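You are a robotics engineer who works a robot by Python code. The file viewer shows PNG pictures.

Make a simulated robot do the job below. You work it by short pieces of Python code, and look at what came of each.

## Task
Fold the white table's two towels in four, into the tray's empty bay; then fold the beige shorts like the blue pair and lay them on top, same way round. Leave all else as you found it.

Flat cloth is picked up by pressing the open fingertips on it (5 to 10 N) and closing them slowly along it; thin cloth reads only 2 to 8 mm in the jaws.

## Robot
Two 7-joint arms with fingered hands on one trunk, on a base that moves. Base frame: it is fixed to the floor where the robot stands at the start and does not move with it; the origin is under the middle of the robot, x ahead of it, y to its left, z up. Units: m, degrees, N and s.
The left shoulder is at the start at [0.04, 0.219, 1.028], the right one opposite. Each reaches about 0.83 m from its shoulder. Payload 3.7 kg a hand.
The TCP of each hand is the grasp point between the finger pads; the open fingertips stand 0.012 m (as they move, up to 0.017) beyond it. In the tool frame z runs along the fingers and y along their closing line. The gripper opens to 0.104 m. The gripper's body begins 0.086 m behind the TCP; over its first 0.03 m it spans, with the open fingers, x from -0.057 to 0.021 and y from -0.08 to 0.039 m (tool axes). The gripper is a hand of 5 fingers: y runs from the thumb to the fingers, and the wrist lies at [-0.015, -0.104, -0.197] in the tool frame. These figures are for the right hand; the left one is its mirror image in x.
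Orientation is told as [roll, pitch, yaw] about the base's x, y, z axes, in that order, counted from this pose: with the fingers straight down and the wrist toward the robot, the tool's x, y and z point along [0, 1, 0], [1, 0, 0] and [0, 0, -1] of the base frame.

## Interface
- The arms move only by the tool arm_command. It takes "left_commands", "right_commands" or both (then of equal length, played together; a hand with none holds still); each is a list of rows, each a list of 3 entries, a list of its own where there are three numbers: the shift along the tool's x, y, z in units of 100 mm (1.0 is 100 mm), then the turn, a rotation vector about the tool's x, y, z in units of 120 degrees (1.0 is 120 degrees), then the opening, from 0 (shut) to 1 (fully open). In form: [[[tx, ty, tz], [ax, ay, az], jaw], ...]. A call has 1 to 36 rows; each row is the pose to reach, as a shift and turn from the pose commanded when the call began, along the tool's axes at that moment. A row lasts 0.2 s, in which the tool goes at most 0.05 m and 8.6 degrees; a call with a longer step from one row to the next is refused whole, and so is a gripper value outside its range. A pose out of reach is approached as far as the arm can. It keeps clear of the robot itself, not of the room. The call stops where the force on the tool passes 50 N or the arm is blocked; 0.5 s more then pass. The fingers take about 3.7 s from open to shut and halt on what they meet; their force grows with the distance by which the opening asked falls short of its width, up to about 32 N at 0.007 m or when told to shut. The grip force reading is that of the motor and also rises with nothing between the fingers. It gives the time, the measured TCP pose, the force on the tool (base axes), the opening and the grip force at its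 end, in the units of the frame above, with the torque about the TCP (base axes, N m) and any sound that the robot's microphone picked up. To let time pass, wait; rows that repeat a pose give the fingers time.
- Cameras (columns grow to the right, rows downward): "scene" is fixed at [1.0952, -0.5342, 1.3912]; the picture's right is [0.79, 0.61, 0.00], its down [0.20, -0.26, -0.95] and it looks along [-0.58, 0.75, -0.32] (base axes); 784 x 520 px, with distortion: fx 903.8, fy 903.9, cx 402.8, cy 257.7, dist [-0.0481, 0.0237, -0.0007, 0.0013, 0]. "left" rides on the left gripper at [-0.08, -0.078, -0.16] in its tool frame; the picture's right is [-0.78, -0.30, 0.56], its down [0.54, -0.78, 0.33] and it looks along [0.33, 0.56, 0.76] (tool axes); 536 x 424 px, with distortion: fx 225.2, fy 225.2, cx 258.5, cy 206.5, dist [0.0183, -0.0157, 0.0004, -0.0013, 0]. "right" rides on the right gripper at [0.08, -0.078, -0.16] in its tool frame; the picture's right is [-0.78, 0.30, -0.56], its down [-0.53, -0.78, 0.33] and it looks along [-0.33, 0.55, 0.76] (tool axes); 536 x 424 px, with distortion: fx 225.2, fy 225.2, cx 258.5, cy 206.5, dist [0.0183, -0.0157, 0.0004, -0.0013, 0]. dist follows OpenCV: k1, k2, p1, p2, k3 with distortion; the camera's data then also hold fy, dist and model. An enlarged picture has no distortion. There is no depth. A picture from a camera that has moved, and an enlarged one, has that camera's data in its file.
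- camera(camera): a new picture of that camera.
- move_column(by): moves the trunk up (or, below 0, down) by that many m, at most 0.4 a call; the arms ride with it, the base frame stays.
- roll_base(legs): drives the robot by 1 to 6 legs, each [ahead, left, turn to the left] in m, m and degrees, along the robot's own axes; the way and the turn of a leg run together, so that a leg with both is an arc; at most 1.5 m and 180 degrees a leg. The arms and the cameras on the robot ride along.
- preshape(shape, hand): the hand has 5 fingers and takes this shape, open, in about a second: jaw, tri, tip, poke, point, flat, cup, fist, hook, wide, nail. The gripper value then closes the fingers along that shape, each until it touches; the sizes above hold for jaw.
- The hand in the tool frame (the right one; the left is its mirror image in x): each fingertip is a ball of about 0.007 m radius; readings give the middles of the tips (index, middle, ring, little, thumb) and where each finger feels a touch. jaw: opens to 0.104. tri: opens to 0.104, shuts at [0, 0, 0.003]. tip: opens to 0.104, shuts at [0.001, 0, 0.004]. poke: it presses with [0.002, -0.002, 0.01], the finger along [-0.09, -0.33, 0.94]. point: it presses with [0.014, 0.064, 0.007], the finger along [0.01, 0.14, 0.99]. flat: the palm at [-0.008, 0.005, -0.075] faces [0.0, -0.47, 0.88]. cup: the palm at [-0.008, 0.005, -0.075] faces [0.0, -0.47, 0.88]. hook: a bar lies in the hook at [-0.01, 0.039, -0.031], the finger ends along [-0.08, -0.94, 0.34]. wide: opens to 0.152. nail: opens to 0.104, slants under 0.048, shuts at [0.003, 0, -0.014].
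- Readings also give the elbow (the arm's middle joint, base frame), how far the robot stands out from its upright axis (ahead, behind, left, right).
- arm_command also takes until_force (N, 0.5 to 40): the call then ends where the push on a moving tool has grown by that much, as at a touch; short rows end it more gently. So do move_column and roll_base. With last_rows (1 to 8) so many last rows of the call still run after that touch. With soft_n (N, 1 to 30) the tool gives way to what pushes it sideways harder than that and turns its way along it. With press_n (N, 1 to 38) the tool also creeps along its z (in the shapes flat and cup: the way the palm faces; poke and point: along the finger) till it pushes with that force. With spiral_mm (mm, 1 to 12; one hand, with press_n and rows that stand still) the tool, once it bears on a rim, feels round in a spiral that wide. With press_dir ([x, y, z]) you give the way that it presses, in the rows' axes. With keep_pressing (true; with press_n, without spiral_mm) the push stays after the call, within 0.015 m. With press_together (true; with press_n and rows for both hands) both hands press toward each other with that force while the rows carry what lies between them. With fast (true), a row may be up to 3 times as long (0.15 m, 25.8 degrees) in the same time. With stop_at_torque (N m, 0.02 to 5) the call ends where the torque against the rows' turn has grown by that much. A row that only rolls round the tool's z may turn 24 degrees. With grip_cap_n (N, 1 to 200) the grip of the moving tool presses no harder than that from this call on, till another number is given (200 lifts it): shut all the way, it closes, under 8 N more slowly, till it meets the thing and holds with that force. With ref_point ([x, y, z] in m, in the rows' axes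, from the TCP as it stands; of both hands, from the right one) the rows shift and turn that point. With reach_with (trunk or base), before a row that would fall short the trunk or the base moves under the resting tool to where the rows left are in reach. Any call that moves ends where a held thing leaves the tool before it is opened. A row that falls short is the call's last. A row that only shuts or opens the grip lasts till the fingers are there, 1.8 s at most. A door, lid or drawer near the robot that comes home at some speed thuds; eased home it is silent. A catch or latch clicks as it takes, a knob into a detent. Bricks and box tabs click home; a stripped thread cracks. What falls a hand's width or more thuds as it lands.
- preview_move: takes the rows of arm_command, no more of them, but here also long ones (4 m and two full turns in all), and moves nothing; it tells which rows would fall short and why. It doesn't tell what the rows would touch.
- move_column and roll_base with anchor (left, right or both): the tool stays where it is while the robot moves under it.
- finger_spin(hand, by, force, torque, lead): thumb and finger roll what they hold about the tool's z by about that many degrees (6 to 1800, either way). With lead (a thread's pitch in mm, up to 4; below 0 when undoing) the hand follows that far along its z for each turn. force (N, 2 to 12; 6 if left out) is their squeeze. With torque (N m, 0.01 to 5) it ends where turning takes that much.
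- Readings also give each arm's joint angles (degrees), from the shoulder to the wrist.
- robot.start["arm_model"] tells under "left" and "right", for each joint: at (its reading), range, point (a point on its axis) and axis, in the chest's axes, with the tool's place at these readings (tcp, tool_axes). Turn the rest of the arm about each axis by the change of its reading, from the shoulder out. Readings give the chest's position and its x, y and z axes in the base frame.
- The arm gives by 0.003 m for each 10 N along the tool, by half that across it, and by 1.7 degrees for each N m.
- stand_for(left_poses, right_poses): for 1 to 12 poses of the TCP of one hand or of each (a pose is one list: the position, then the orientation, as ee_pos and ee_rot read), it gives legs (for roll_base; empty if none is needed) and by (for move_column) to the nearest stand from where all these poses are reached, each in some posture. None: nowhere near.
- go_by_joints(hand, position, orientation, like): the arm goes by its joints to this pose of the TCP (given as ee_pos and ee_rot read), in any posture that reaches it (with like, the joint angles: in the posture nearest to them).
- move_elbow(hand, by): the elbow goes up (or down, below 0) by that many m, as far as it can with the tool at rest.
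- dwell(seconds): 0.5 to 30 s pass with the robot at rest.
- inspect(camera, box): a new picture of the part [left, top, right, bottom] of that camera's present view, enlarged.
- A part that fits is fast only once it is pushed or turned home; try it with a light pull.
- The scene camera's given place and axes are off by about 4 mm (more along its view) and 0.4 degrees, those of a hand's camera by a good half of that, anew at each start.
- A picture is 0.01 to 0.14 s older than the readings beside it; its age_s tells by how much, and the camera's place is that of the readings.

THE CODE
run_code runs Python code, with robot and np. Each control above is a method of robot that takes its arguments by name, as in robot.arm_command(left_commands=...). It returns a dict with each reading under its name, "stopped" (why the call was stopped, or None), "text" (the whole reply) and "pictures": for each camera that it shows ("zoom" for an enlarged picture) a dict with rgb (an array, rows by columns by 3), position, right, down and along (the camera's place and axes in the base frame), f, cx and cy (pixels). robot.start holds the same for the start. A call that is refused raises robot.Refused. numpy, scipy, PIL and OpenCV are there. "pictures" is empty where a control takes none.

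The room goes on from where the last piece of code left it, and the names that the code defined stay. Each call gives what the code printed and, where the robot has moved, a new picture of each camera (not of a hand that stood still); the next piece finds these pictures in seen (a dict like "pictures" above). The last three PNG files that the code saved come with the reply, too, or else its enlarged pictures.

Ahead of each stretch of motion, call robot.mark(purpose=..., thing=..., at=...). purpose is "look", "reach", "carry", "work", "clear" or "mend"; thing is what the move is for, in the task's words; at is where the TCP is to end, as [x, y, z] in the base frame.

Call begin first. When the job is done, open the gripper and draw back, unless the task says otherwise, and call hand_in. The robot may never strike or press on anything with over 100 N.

Request:
begin()

```text
The code runs in /workdir/runs/start0.
time: 0.0
left_ee_pos: [0.3146, 0.3498, 1.1136]
left_ee_rot: [-0.1, 0.3, -0.4]
left_wrist_force: [0.0, 0.0, 0.0]
left_wrist_torque: [0.0, 0.0, 0.0]
left_opening: 0.1036
left_finger_force: 0.0
left_shape: jaw
left_fingertips: [[-0.0059, 0.0584, 0.0027], [0.0104, 0.0584, 0.0045], [0.0283, 0.0603, -0.0001], [0.0435, 0.0576, -0.0189], [-0.0003, -0.0588, 0.0017]]
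left_joint angles: [27.1, 119.2, 16.2, 115.0, 118.6, -82.4, 29.4]
left_elbow: [-0.0159, 0.4929, 1.1791]
right_ee_pos: [0.4261, 0.0084, 1.1123]
right_ee_rot: [-0.1, 0.1, 0.2]
right_wrist_force: [0.0, 0.0, 0.0]
right_wrist_torque: [0.0, 0.0, 0.0]
right_opening: 0.1037
right_finger_force: 0.1
right_shape: jaw
right_fingertips: [[0.0061, 0.0572, 0.003], [-0.011, 0.0588, 0.0039], [-0.0277, 0.0584, 0.001], [-0.0427, 0.0572, -0.0192], [-0.0007, -0.059, 0.0014]]
right_joint angles: [130.0, 15.9, -83.6, 92.5, -86.6, 97.0, -103.2]
right_elbow: [0.2762, -0.2871, 1.23]
trunk travel left (down, up): [-0.265, 0.206]
robot x, y, heading: [0.0025, 0.0006, 0.0]
stands out: [0.5, 0.41, 0.57, 0.35]
chest position: [0.0002, 0.0017, 1.0275]
chest axes: [[1.0, 0.0, -0.0002], [0.0, 1.0, -0.0016], [0.0002, 0.0016, 1.0]]
at 0 s; pictures: scene, right, left
```

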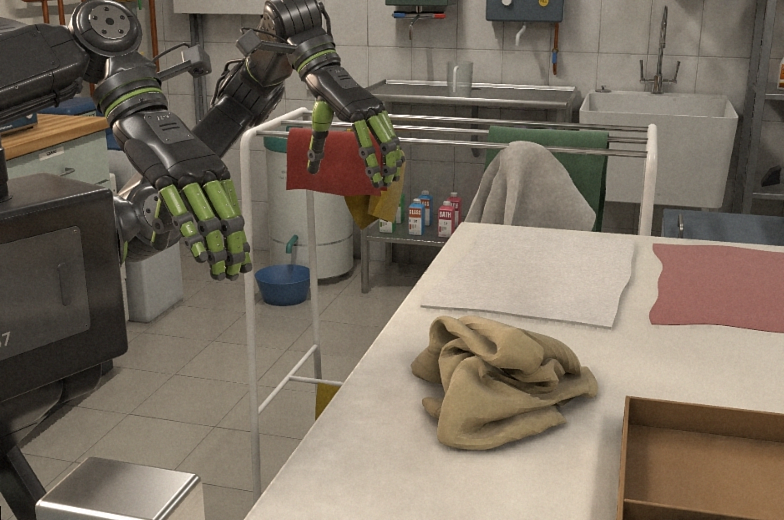

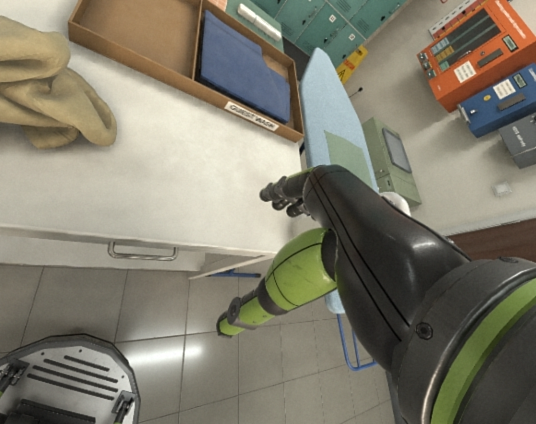

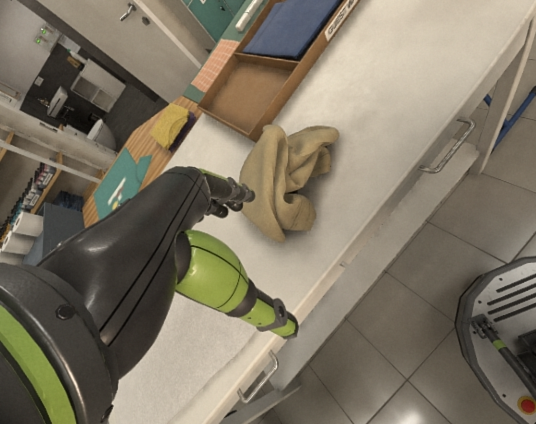

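```python
import numpy as np, cv2, json
from PIL import Image
print(robot.start.keys())
for k,v in robot.start['pictures'].items():
    print(k,{a:(b if a!='rgb' else b.shape) for a,b in v.items()})
print(json.dumps(robot.start['arm_model'],default=str)[:4000])
for k,v in robot.start['pictures'].items():
    im=Image.fromarray(v['rgb']); im=im.resize((im.width*2,im.height*2),Image.LANCZOS); im.save(f'start_{k}.png')
```

```text
dict_keys(['stopped', 'text', 'time', 'left_ee_pos', 'left_ee_rot', 'left_wrist_force', 'left_wrist_torque', 'left_opening', 'left_finger_force', 'left_shape', 'left_fingertips', 'left_joint angles', 'left_elbow', 'right_ee_pos', 'right_ee_rot', 'right_wrist_force', 'right_wrist_torque', 'right_opening', 'right_finger_force', 'right_shape', 'right_fingertips', 'right_joint angles', 'right_elbow', 'trunk travel left (down, up)', 'robot x, y, heading', 'stands out', 'chest position', 'chest axes', 'pictures', 'arm_model'])
scene {'position': array([ 1.0952, -0.5342,  1.3912]), 'right': array([0.7899, 0.6133, 0.    ]), 'down': array([ 0.1981, -0.2552, -0.9464]), 'along': array([-0.5804,  0.7475, -0.323 ]), 'f': 903.8, 'cx': 402.8, 'cy': 257.7, 'fy': 903.9, 'dist': array([-0.0481,  0.0237, -0.0007,  0.0013,  0.    ]), 'model': 'radial', 'age_s': 0.058, 'rgb': (520, 784, 3)}
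right {'position': array([0.3484, 0.0891, 1.2716]), 'right': array([ 0.2994, -0.7748,  0.5568]), 'down': array([-0.7761, -0.5373, -0.3302]), 'along': array([ 0.555 , -0.3333, -0.7621]), 'f': 225.2, 'cx': 258.5, 'cy': 206.5, 'fy': 225.2, 'dist': array([ 0.0183, -0.0157,  0.0004, -0.0013,  0.    ]), 'model': 'radial', 'age_s': 0.031, 'rgb': (424, 536, 3)}
left {'position': array([0.2372, 0.2704, 1.2727]), 'right': array([-0.3053, -0.7747, -0.5538]), 'down': array([-0.7744,  0.5404, -0.329 ]), 'along': array([ 0.5541,  0.3285, -0.7649]), 'f': 225.2, 'cx': 258.5, 'cy': 206.5, 'fy': 225.2, 'dist': array([ 0.0183, -0.0157,  0.0004, -0.0013,  0.    ]), 'model': 'radial', 'age_s': 0.042, 'rgb': (424, 536, 3)}
{"left": {"at": [27.15, 119.23, 16.22, 114.98, 118.61, -82.43, 29.37], "range": [[-66.0, 170.0], [-23.0, 147.0], [-147.0, 147.0], [2.0, 144.0], [-164.0, 164.0], [-115.0, 115.0], [-172.0, 172.0]], "point": [[0.0398, 0.149, 0.0008], [0.0398, 0.2175, 0.0009], [0.0186, 0.3004, 0.0424], [-0.016, 0.4913, 0.1523], [0.0582, 0.4598, 0.2041], [0.211, 0.3616, 0.2857], [0.2439, 0.3615, 0.2415]], "axis": [[0.0, -1.0, -0.0016], [0.8898, -0.0007, 0.4564], [0.2229, -0.8719, -0.436], [0.6309, 0.47, -0.6173], [-0.7678, 0.4928, -0.4095], [-0.4002, -0.8679, -0.2941], [-0.5972, 0.0036, 0.8021]], "slides": [false, false, false, false, false, false, false], "tcp": [0.3142, 0.3461, 0.0878], "tool_axes": [[0.0078, 1.0, 0.0014], [1.0, -0.0078, -0.0058], [-0.0058, 0.0015, -1.0]]}, "right": {"at": [130.02, 15.91, -83.58, 92.45, -86.6, 97.03, -103.2], "range": [[-66.0, 170.0], [-23.0, 147.0], [-147.0, 147.0], [2.0, 144.0], [-164.0, 164.0], [-115.0, 115.0], [-172.0, 172.0]], "point": [[0.0398, -0.1523, 0.0003], [0.0398, -0.2208, 0.0002], [0.1099, -0.247, 0.0591], [0.2761, -0.289, 0.2016], [0.3008, -0.2031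, 0.2362], [0.3217, -0.0108, 0.2832], [0.3547, -0.0106, 0.2392]], "axis": [[0.0, -1.0, -0.0016], [0.6432, 0.0012, -0.7657], [0.7363, -0.2752, 0.6182], [-0.6627, -0.1087, 0.741], [0.105, 0.9661, 0.2357], [-0.7795, 0.2271, -0.5837], [0.6, 0.0033, -0.8]], "slides": [false, false, false, false, false, false, false], "tcp": [0.4257, 0.0049, 0.0857], "tool_axes": [[-0.003, 1.0, 0.0019], [1.0, 0.003, -0.0022], [-0.0023, 0.0019, -1.0]]}}
at 0 s; pictures: start_scene.png, start_right.png, start_left.png
```

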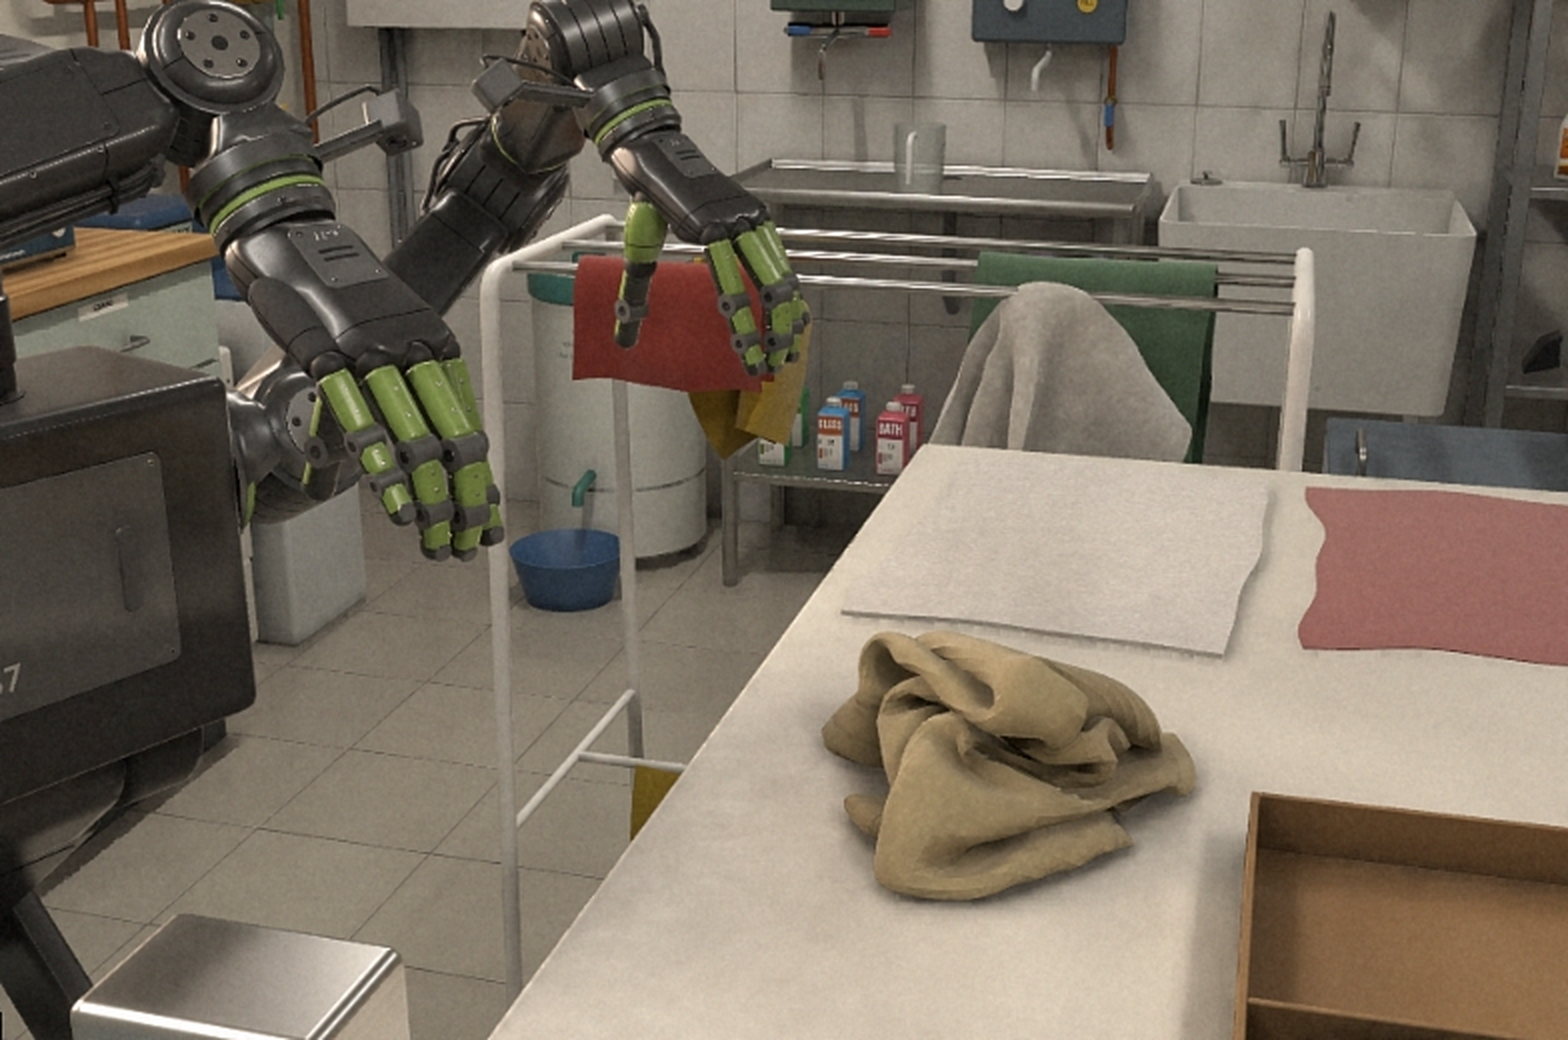

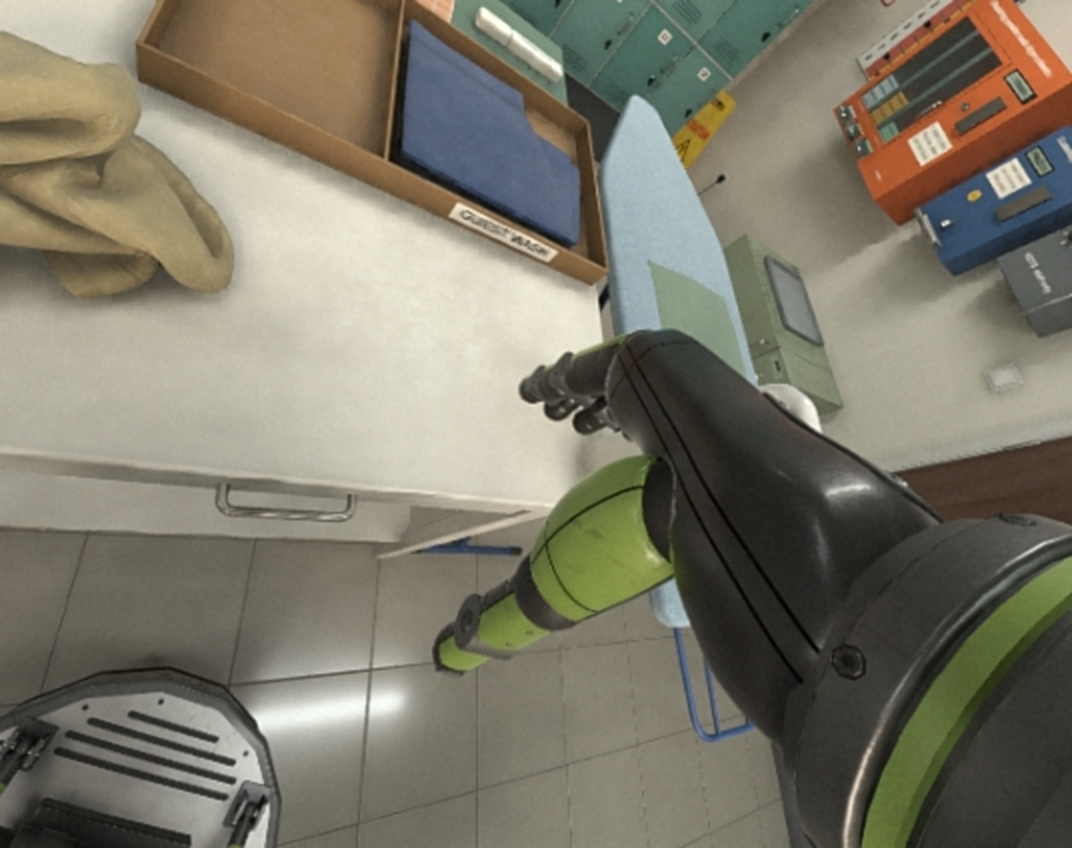

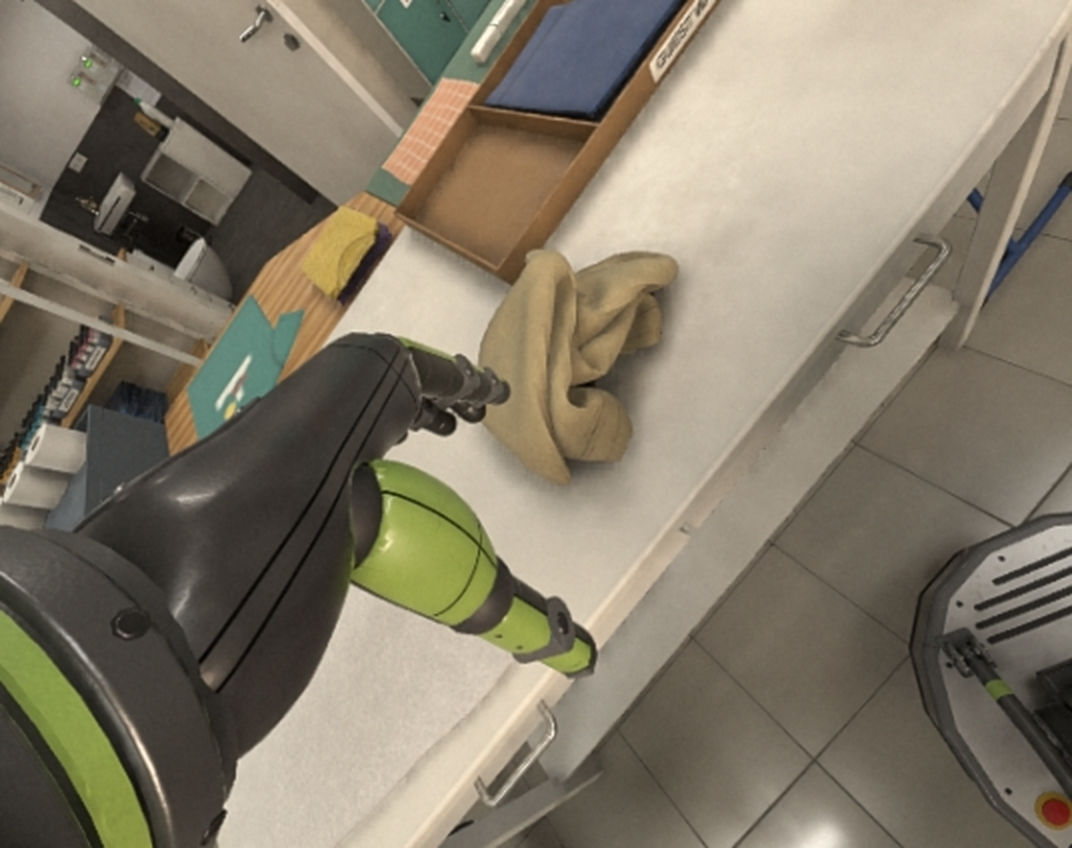

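```python
def save(p,name,scale=1):
    im=Image.fromarray(p['rgb'])
    if scale!=1: im=im.resize((int(im.width*scale),int(im.height*scale)),Image.LANCZOS)
    im.save(name)
z1=robot.inspect(camera='right',box=[170,0,320,150])['pictures']
print(z1.keys(), {a:(b if a!='rgb' else b.shape) for a,b in z1['zoom'].items()})
z2=robot.inspect(camera='left',box=[190,0,370,140])['pictures']
z3=robot.inspect(camera='scene',box=[390,290,630,470])['pictures']
save(z1['zoom'],'a.png');save(z2['zoom'],'b.png');save(z3['zoom'],'c.png')
```

```text
dict_keys(['zoom']) {'position': array([0.3484, 0.0891, 1.2716]), 'right': array([ 0.2994, -0.7748,  0.5568]), 'down': array([-0.7761, -0.5373, -0.3302]), 'along': array([ 0.555 , -0.3333, -0.7621]), 'f': 633.1, 'cx': 305.1, 'cy': 579.3, 'age_s': 0.031, 'rgb': (421, 536, 3)}
at 0 s; pictures: a.png, b.png, c.png
```

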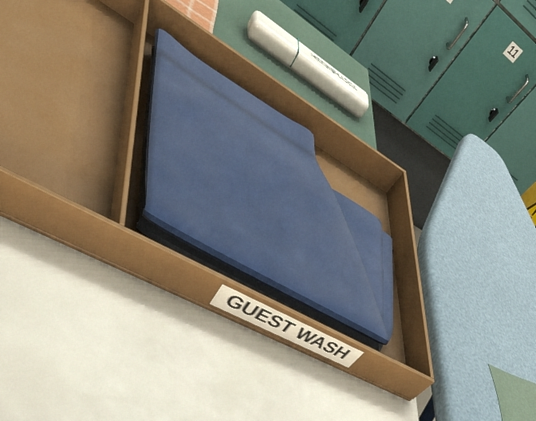

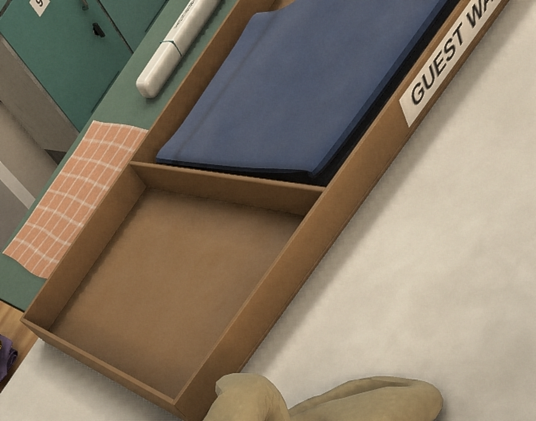

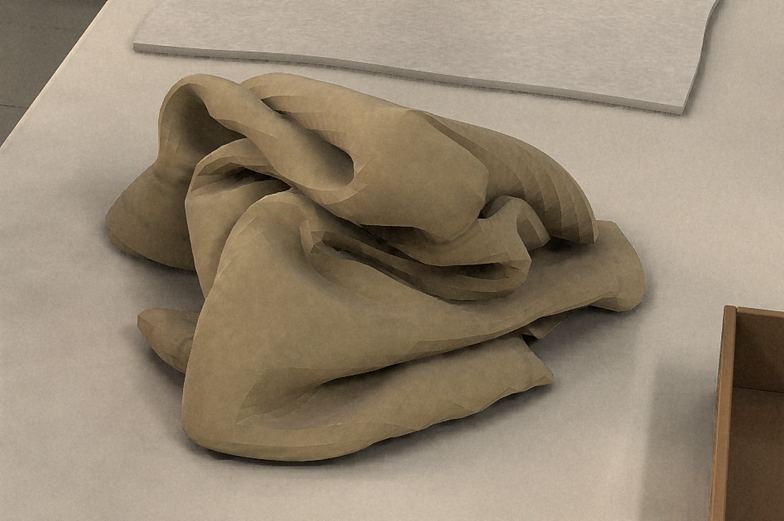

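```python
def Kof(p):
    return np.array([[p['f'],0,p['cx']],[0,p.get('fy',p['f']),p['cy']],[0,0,1.]]), np.array(p.get('dist',np.zeros(5)),float)
def Rof(p): return np.array([p['right'],p['down'],p['along']],float)
def ray(p,uv):
    K,d=Kof(p)
    n=cv2.undistortPoints(np.array([[uv]],float),K,d)[0,0]
    v=Rof(p).T@np.array([n[0],n[1],1.]); return np.array(p['position'],float),v/np.linalg.norm(v)
def onz(p,uv,z):
    o,v=ray(p,uv); return o+v*(z-o[2])/v[2]
def proj(p,P):
    P=np.atleast_2d(np.array(P,float)); K,d=Kof(p)
    c=(P-np.array(p['position']))@Rof(p).T
    uv,_=cv2.projectPoints(c,np.zeros(3),np.zeros(3),K,d)
    return uv[:,0,:]
def tri(obs):
    A=np.zeros((3,3));b=np.zeros(3);rs=[]
    for p,uv in obs:
        o,v=ray(p,uv); M=np.eye(3)-np.outer(v,v);A+=M;b+=M@o;rs.append((o,M))
    X=np.linalg.solve(A,b)
    return X,[float(np.linalg.norm(M@(X-o))) for o,M in rs]
def ortho(p,z,xr,yr,res=0.001,grid=0.05):
    # picture: up = +x, left = +y
    xs=np.arange(xr[1],xr[0],-res); ys=np.arange(yr[1],yr[0],-res)
    X,Y=np.meshgrid(xs,ys,indexing='ij')
    P=np.stack([X.ravel(),Y.ravel(),np.full(X.size,z)],1)
    c=(P-np.array(p['position']))@Rof(p).T
    K,d=Kof(p)
    zz=np.maximum(c[:,2],1e-6); x=c[:,0]/zz;y=c[:,1]/zz;r2=x*x+y*y
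    rad=1+d[0]*r2+d[1]*r2*r2
    xd=x*rad+2*d[2]*x*y+d[3]*(r2+2*x*x); yd=y*rad+d[2]*(r2+2*y*y)+2*d[3]*x*y
    u=K[0,0]*xd+K[0,2]; v=K[1,1]*yd+K[1,2]
    bad=(c[:,2]<=0.01)|(r2>3.2); u[bad]=-10;v[bad]=-10
    im=cv2.remap(p['rgb'],u.reshape(X.shape).astype(np.float32),v.reshape(X.shape).astype(np.float32),cv2.INTER_CUBIC)
    im=np.ascontiguousarray(im)
    if grid:
        ov=im.copy()
        for gx in np.arange(np.ceil(xr[0]/grid)*grid,xr[1],grid):
            r=int(round((xr[1]-gx)/res)); cv2.line(ov,(0,r),(im.shape[1],r),(0,255,255),1)
        for gy in np.arange(np.ceil(yr[0]/grid)*grid,yr[1],grid):
            c_=int(round((yr[1]-gy)/res)); cv2.line(ov,(c_,0),(c_,im.shape[0]),(0,255,255),1)
        im=cv2.addWeighted(ov,0.3,im,0.7,0)
        for gx in np.arange(np.ceil(xr[0]/grid)*grid,xr[1],grid):
            r=int(round((xr[1]-gx)/res)); cv2.putText(im,f'{gx:.2f}',(2,r-2),0,0.4,(255,255,0),1)
        for gy in np.arange(np.ceil(yr[0]/grid)*grid,yr[1],grid):
            c_=int(round((yr[1]-gy)/res)); cv2.putText(im,f'{gy:.2f}',(c_+2,12),0,0.4,(255,255,0),1)
    return im
S0=robot.start['pictures']
sc,R0,L0=S0['scene'],S0['right'],S0['left']
zr,zl,zs=z1['zoom'],z2['zoom'],z3['zoom']
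print('tray near-left rim', tri([(sc,(627,396.5)),(R0,(68.5,21)),(zl,(176,405))]))
print('tray divider near', tri([(sc,(624,499.5)),(zr,(121,225)),(zl,(325,189))]))
print('tray divider far', tri([(zr,(148,0)),(zl,(132,163))]))
print('label corner', tri([(zr,(222,285)),(zl,(400,98))]))
print('shorts pt', tri([(R0,(113,135)),(L0,(337,132))]))
print('blue corner', tri([(zr,(160,29)),(zl,(157,158))]))
print('blue corner2', tri([(zr,(143,212)),(zl,(315,170))]))
```

```text
tray near-left rim (array([0.71840442, 0.38506101, 0.89356561]), [0.0027461617765697057, 0.004567836404124819, 0.0025144758402812937])
tray divider near (array([0.80797885, 0.18289806, 0.89454599]), [0.0021932701855245412, 0.004366701387257653, 0.0032427100497879092])
tray divider far (array([1.07816059, 0.30404457, 0.9058832 ]), [0.0007536383052590766, 0.0007536383052592939])
label corner (array([0.81424543, 0.09852193, 0.90843302]), [0.0007131570713895434, 0.0007131570713894753])
shorts pt (array([0.57962653, 0.21610972, 0.8711469 ]), [0.00802809748933924, 0.008028097489339268])
blue corner (array([1.05883367, 0.27943085, 0.90125062]), [0.0014069946712777352, 0.001406994671277392])
blue corner2 (array([0.81935698, 0.17861206, 0.90907723]), [0.0007243927749719682, 0.0007243927749722305])
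at 0 s; pictures: none, as the robot has not moved
```

```python
zt=0.84
for n,p in [('a',sc),('b',R0),('c',L0)]:
    Image.fromarray(ortho(p,zt,(0.0,1.25),(-0.35,1.35),res=0.0015,grid=0.1)).save(n+'.png')
```

```text
at 0 s; pictures: a.png, b.png, c.png
```

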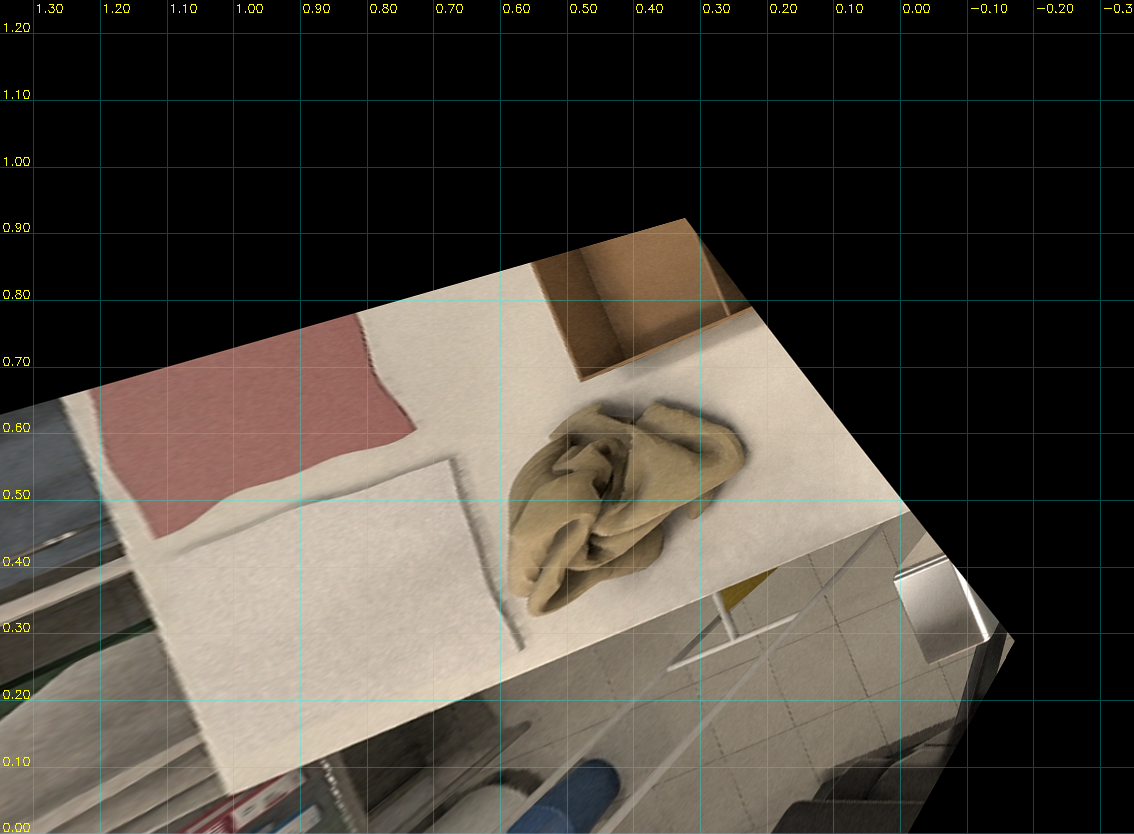

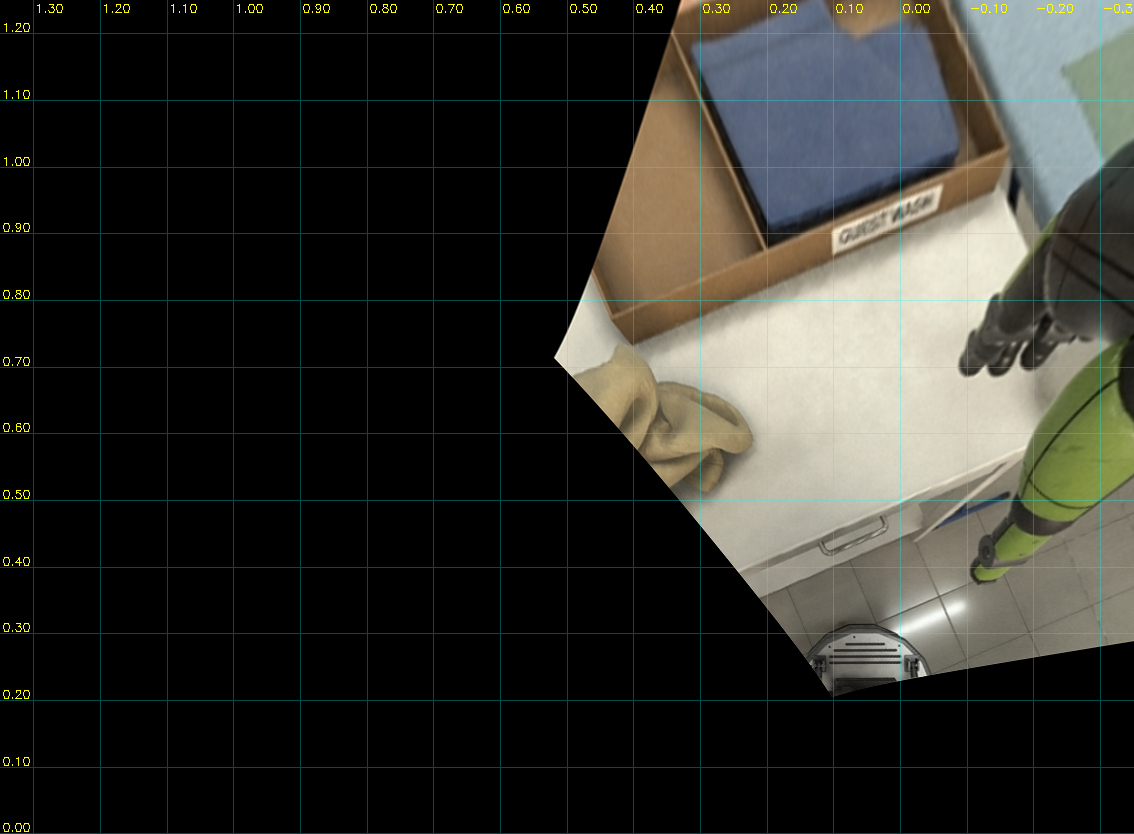

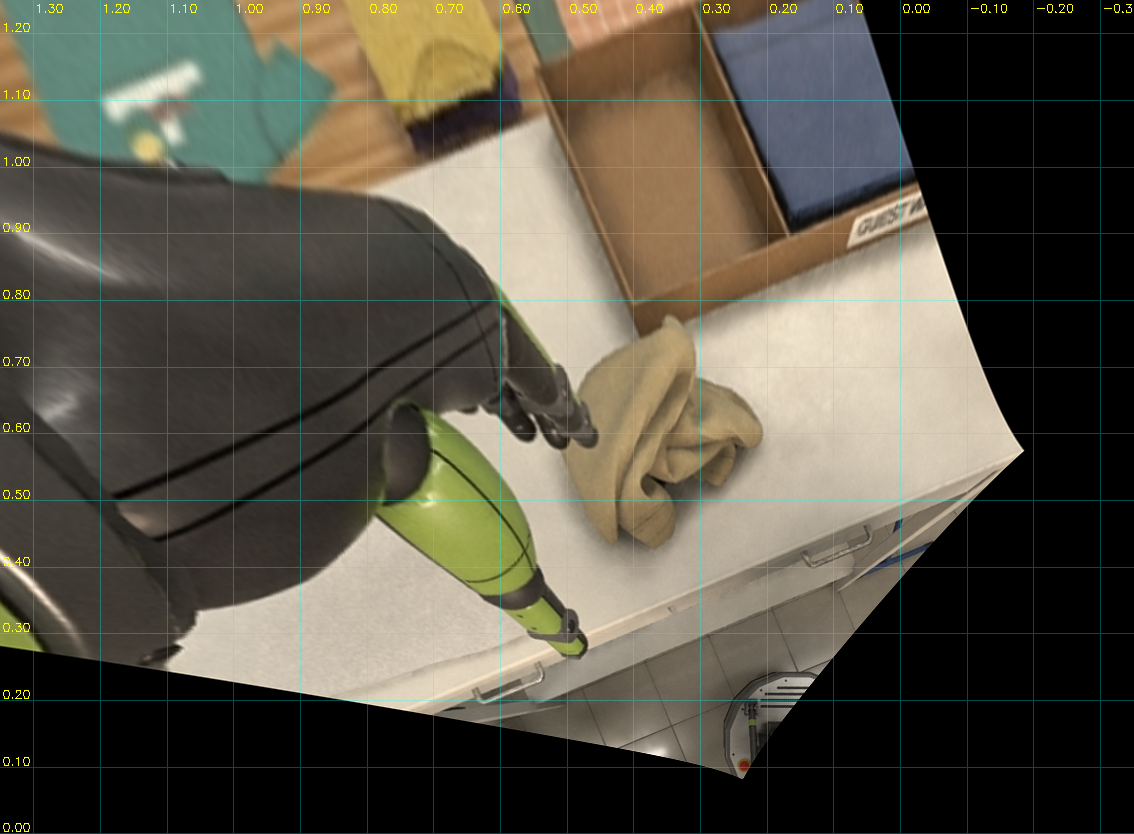

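```python
z4=robot.inspect(camera='scene',box=[400,200,784,345])['pictures']['zoom']
save(z4,'a.png',1.6)
z5=robot.inspect(camera='scene',box=[0,150,300,520])['pictures']['zoom']
save(z5,'b.png',1.3)
z6=robot.inspect(camera='left',box=[200,200,536,424])['pictures']['zoom']
save(z6,'c.png',1.8)
# table front edge planes
def plane(p,a,b):
    o,v1=ray(p,a);_,v2=ray(p,b);n=np.cross(v1,v2);n/=np.linalg.norm(n);return n,n@o
for z in (0.82,0.83,0.84,0.85):
    e=[onz(sc,(461,223),z),onz(sc,(246,519),z),onz(R0,(0,225),z),onz(R0,(270,254),z),onz(L0,(535,2),z),onz(L0,(200,418),z)]
    th=np.radians(23.3);U=np.array([np.cos(th),np.sin(th),0]);V=np.array([-np.sin(th),np.cos(th),0])
    print(z,[(round(q@U,3),round(q@V,3)) for q in e])
print('base front R',[onz(R0,(80,334),z).round(3) for z in (0.15,0.25,0.3)])
print('base red btn',[onz(L0,(526,405),z).round(3) for z in (0.15,0.25,0.3)])
print('base front L',[onz(L0,(490,270),z).round(3) for z in (0.15,0.25,0.3)])
```

```text
0.82 [(np.float64(0.44), np.float64(0.958)), (np.float64(0.429), np.float64(-0.178)), (np.float64(0.462), np.float64(0.074)), (np.float64(0.457), np.float64(-0.397)), (np.float64(0.459), np.float64(-0.416)), (np.float64(0.483), np.float64(0.634))]
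0.83 [(np.float64(0.446), np.float64(0.925)), (np.float64(0.435), np.float64(-0.191)), (np.float64(0.46), np.float64(0.071)), (np.float64(0.455), np.float64(-0.39)), (np.float64(0.456), np.float64(-0.404)), (np.float64(0.48), np.float64(0.623))]
0.84 [(np.float64(0.452), np.float64(0.892)), (np.float64(0.442), np.float64(-0.204)), (np.float64(0.458), np.float64(0.068)), (np.float64(0.453), np.float64(-0.382)), (np.float64(0.453), np.float64(-0.391)), (np.float64(0.476), np.float64(0.613))]
0.85 [(np.float64(0.458), np.float64(0.859)), (np.float64(0.448), np.float64(-0.217)), (np.float64(0.455), np.float64(0.065)), (np.float64(0.45), np.float64(-0.375)), (np.float64(0.45), np.float64(-0.378)), (np.float64(0.473), np.float64(0.602))]
base front R [array([0.254, 0.068, 0.15 ]), array([0.262, 0.07 , 0.25 ]), array([0.266, 0.071, 0.3  ])]
base red btn [array([-0.111,  0.18 ,  0.15 ]), array([-0.08 ,  0.188,  0.25 ]), array([-0.065,  0.192,  0.3  ])]
base front L [array([0.253, 0.02 , 0.15 ]), array([0.252, 0.043, 0.25 ]), array([0.251, 0.054, 0.3  ])]
at 0 s; pictures: a.png, b.png, c.png
```

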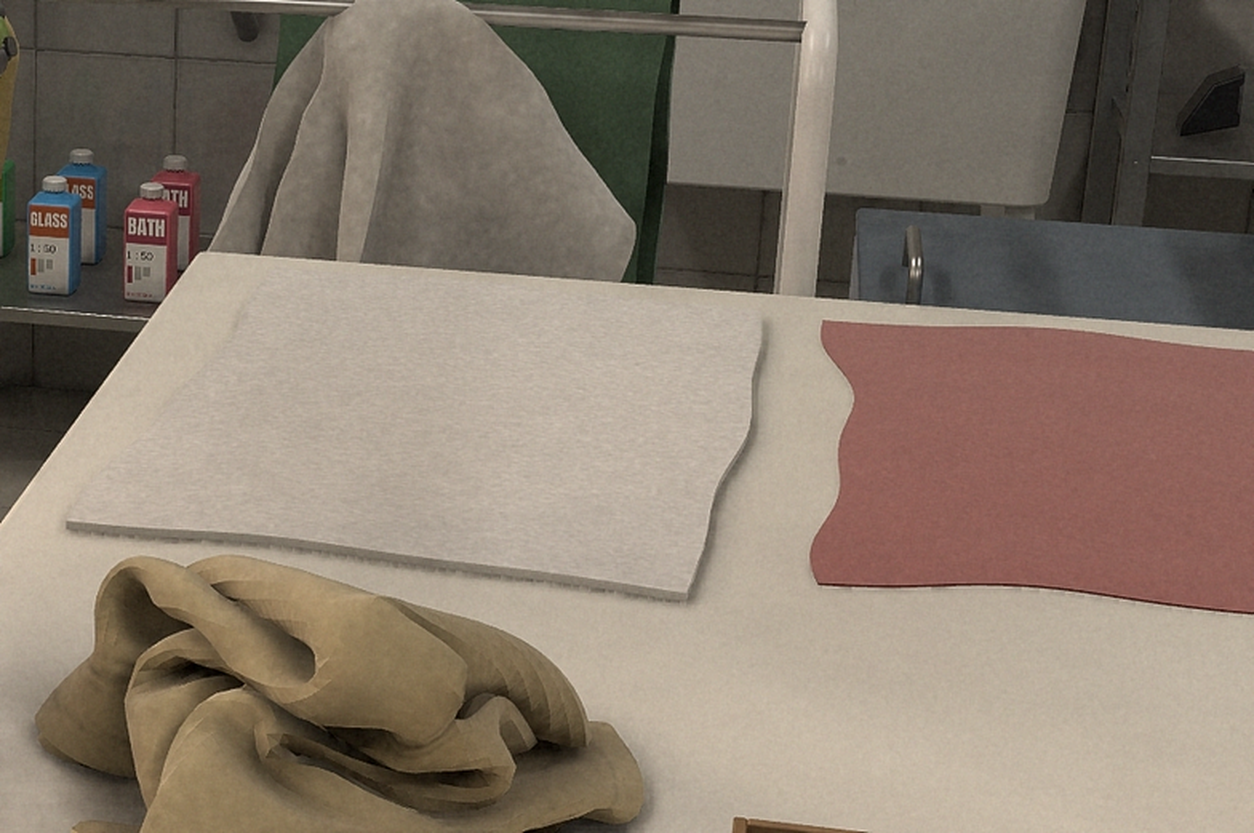

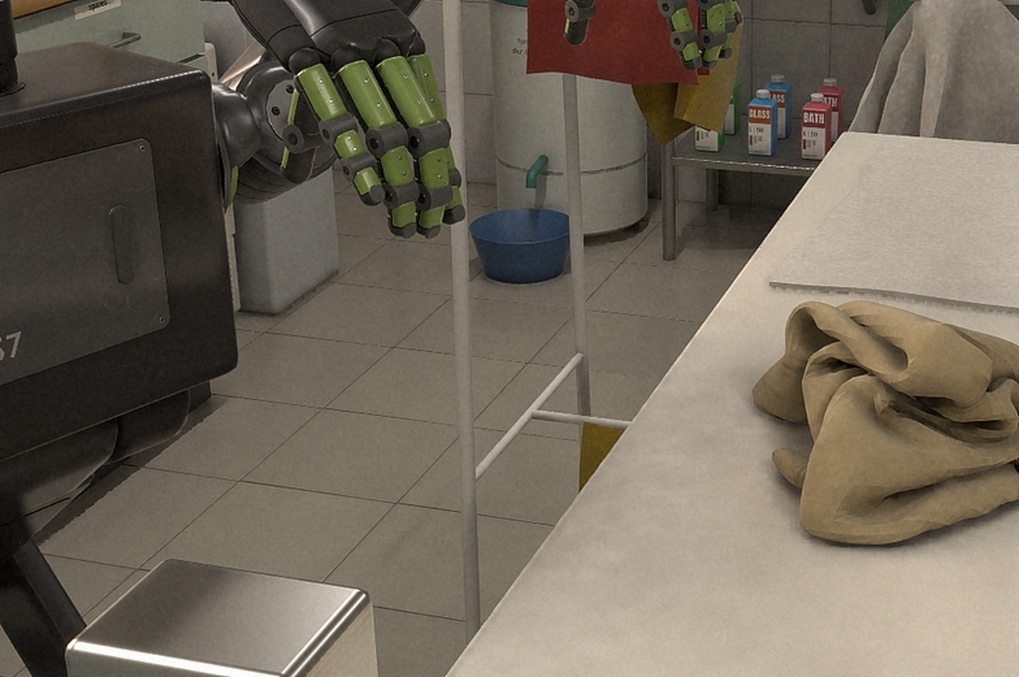

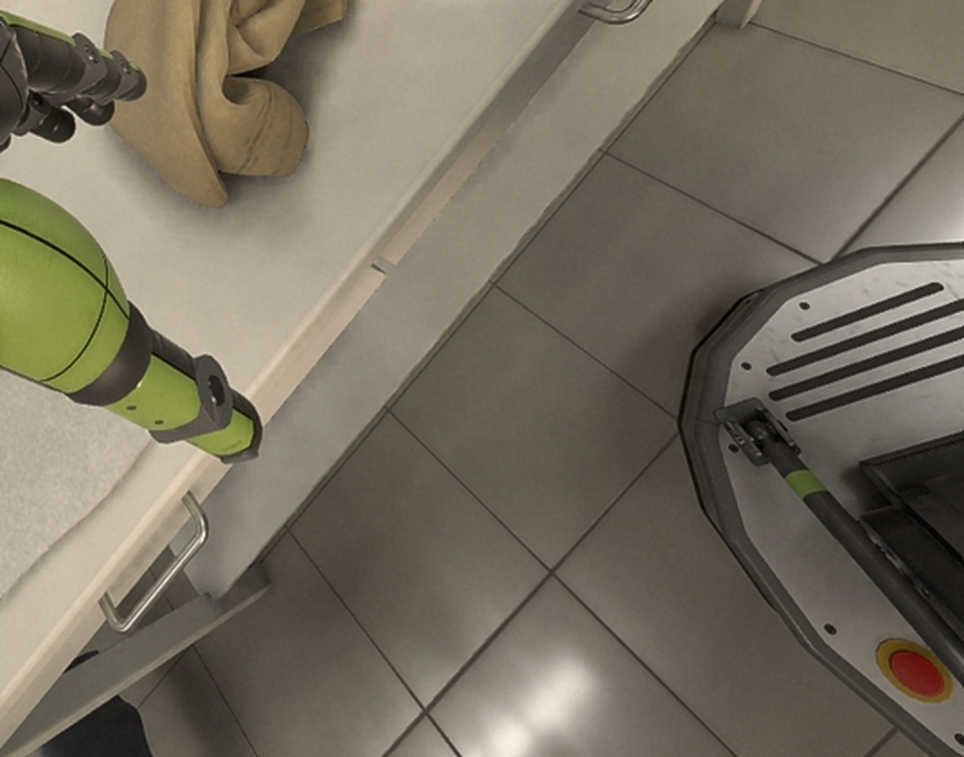

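```python
z7=robot.inspect(camera='scene',box=[0,400,220,520])['pictures']['zoom']
save(z7,'a.png',1.3)
for n,p in (('b',R0),('c',L0)):
    im=cv2.resize(p['rgb'],None,fx=2,fy=2,interpolation=cv2.INTER_CUBIC)
    for z in np.arange(0.1,1.35,0.1):
        P=onz(sc,(120,480),z); 
        if (P-p['position'])@p['along']<0.05: continue
        uv=proj(p,P)[0]*2
        if n=='b': print(round(z,1),P.round(2),uv.round()/2)
        if np.all(np.abs(uv)<3000):
            cv2.circle(im,tuple(int(a) for a in uv),4,(255,0,0),-1); cv2.putText(im,f'{z:.1f}',tuple(int(a)+5 for a in uv),0,0.5,(255,0,0),1)
    Image.fromarray(im).save(n+'.png')
```

```text
0.1 [-0.71  0.6   0.1 ] [ 839766.5 -573865.5]
0.2 [-0.57  0.51  0.2 ] [ 158730.  -110663.5]
0.3 [-0.43  0.43  0.3 ] [ 32242.5 -22839.5]
0.4 [-0.29  0.34  0.4 ] [ 6262.5 -4294.5]
0.5 [-0.15  0.25  0.5 ] [ 939. -334.]
0.6 [-0.01  0.16  0.6 ] [ 31. 401.]
0.7 [0.13 0.07 0.7 ] [ 10.5 451. ]
0.8 [ 0.27 -0.01  0.8 ] [124.5 384. ]
0.9 [ 0.41 -0.1   0.9 ] [234.  313.5]
1.0 [ 0.55 -0.19  1.  ] [327. 253.]
1.1 [ 0.69 -0.28  1.1 ] [407. 202.]
1.2 [ 0.83 -0.37  1.2 ] [476. 157.]
1.3 [ 0.97 -0.45  1.3 ] [531.5 119.5]
at 0 s; pictures: a.png, b.png, c.png
```

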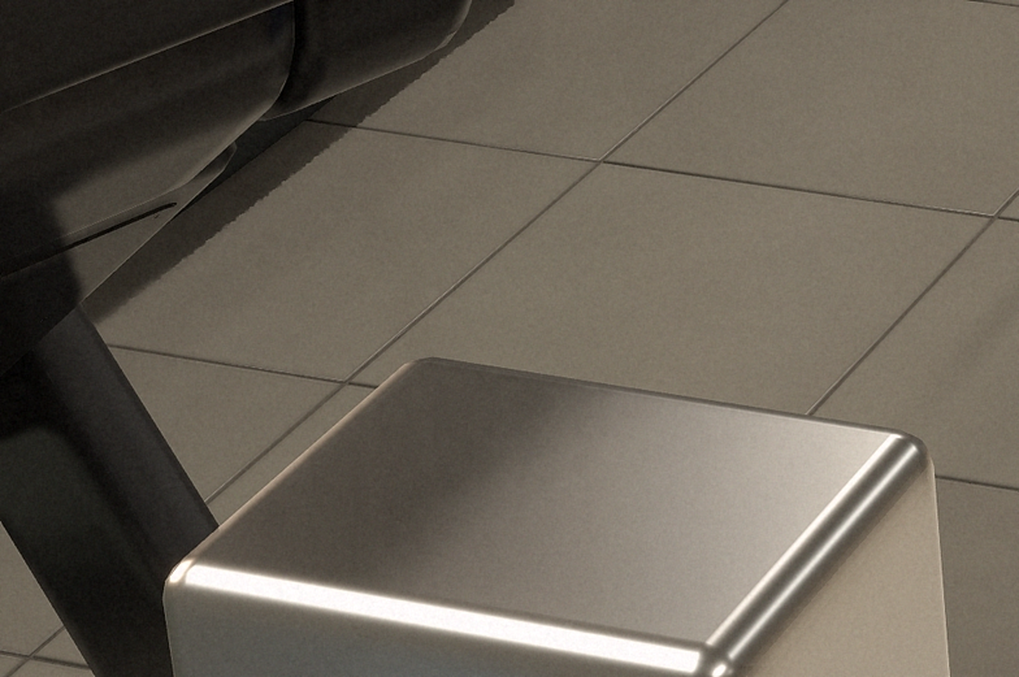

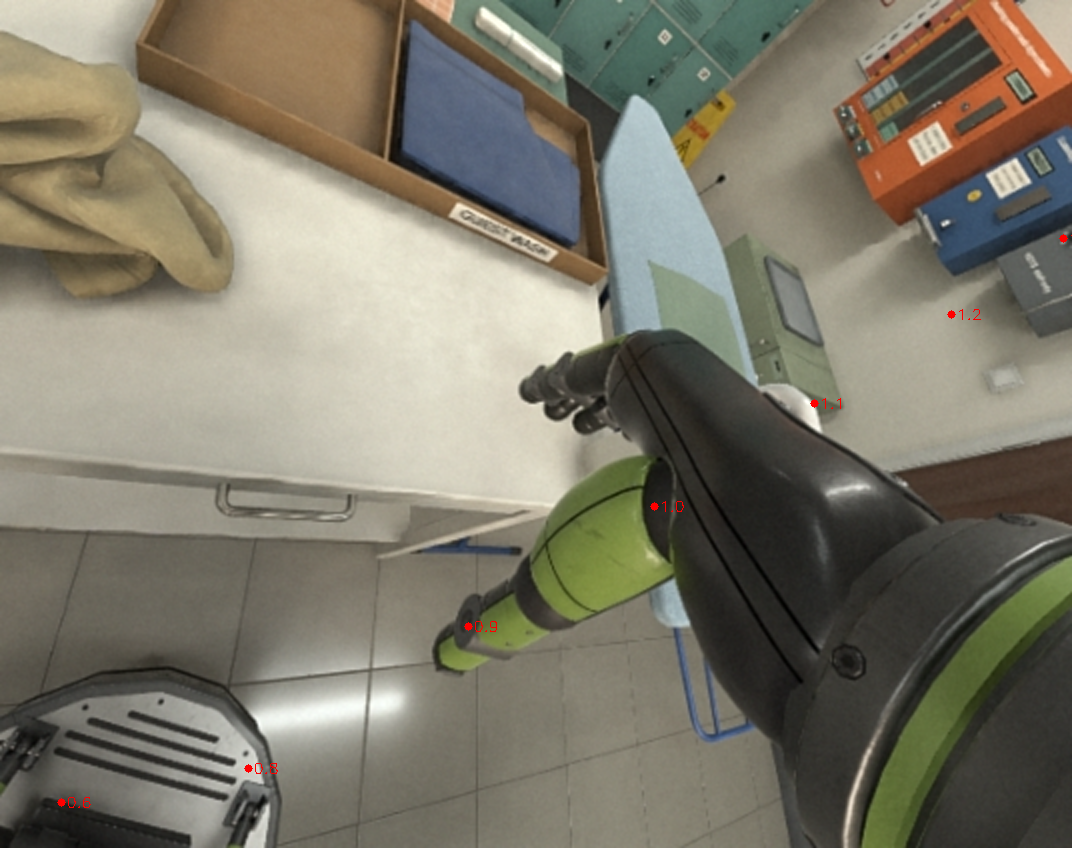

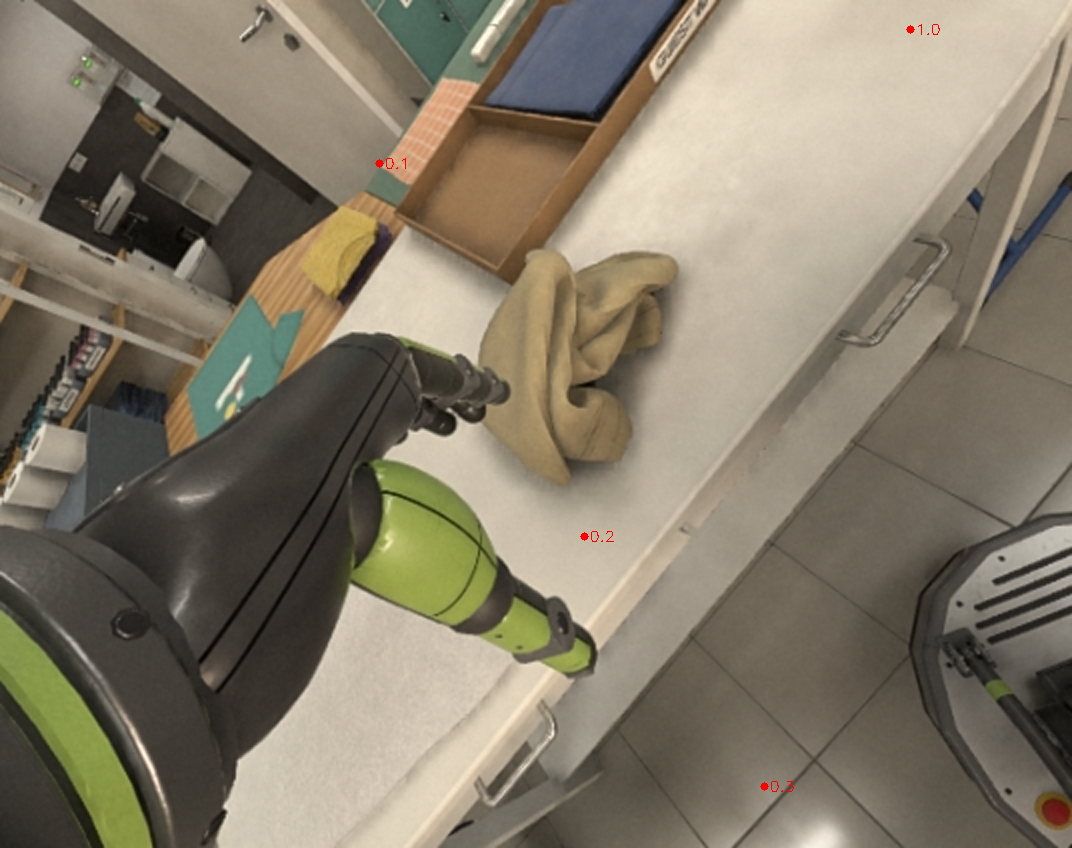

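```python
TH=np.radians(23.3);U=np.array([np.cos(TH),np.sin(TH),0]);V=np.array([-np.sin(TH),np.cos(TH),0]);Z=np.array([0,0,1.])
RT=np.stack([U,V,Z],1)   # table->base
def T(P): return np.array(P)@RT
def B(q): return np.array(q)@RT.T
def tp(p):
    q=dict(p)
    for k in ('position','right','down','along'): q[k]=T(p[k])
    return q
np.set_printoptions(precision=3,suppress=True,linewidth=160)
scT,R0T,L0T=tp(sc),tp(R0),tp(L0)
print('right foot',onz(R0T,(190,279),0),onz(L0T,(478,174),0))
print('left foot',onz(L0T,(294,394),0),onz(L0T,(292,400),0))
print('handle',tri([(R0T,(112,255)),(L0T,(438,171))]),tri([(R0T,(174,258)),(L0T,(474,124))]))
for z in (0.1,0.15,0.2,0.25,0.3):
    print(z,'shelf',onz(R0T,(0,263),z),onz(R0T,(195,271),z),onz(L0T,(476,159),z),onz(L0T,(280,390),z))
z8=robot.inspect(camera='right',box=[60,200,300,320])['pictures']['zoom']; save(z8,'a.png',2)
z9=robot.inspect(camera='left',box=[400,60,536,200])['pictures']['zoom']; save(z9,'b.png',1.6)
Image.fromarray(ortho(tp(z4),0.84,(0.40,1.1),(0.2,1.0),res=0.001,grid=0.05)).save('c.png')
```

```text
right foot [ 0.467 -0.466  0.   ] [ 0.465 -0.463  0.   ]
left foot [0.477 0.894 0.   ] [0.467 0.922 0.   ]
handle (array([ 0.437, -0.069,  0.771]), [0.002840408272978821, 0.002840408272978854]) (array([ 0.439, -0.181,  0.766]), [0.002734404030777099, 0.00273440403077726])
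0.1 shelf [0.499 0.244 0.1  ] [ 0.497 -0.456  0.1  ] [ 0.493 -0.473  0.1  ] [0.519 0.886 0.1  ]
0.15 shelf [0.493 0.231 0.15 ] [ 0.491 -0.439  0.15 ] [ 0.486 -0.446  0.15 ] [0.511 0.854 0.15 ]
0.2 shelf [0.487 0.219 0.2  ] [ 0.485 -0.422  0.2  ] [ 0.479 -0.419  0.2  ] [0.503 0.823 0.2  ]
0.25 shelf [0.481 0.206 0.25 ] [ 0.479 -0.405  0.25 ] [ 0.471 -0.392  0.25 ] [0.494 0.792 0.25 ]
0.3 shelf [0.474 0.193 0.3  ] [ 0.473 -0.388  0.3  ] [ 0.464 -0.366  0.3  ] [0.486 0.761 0.3  ]
at 0 s; pictures: a.png, b.png, c.png
```

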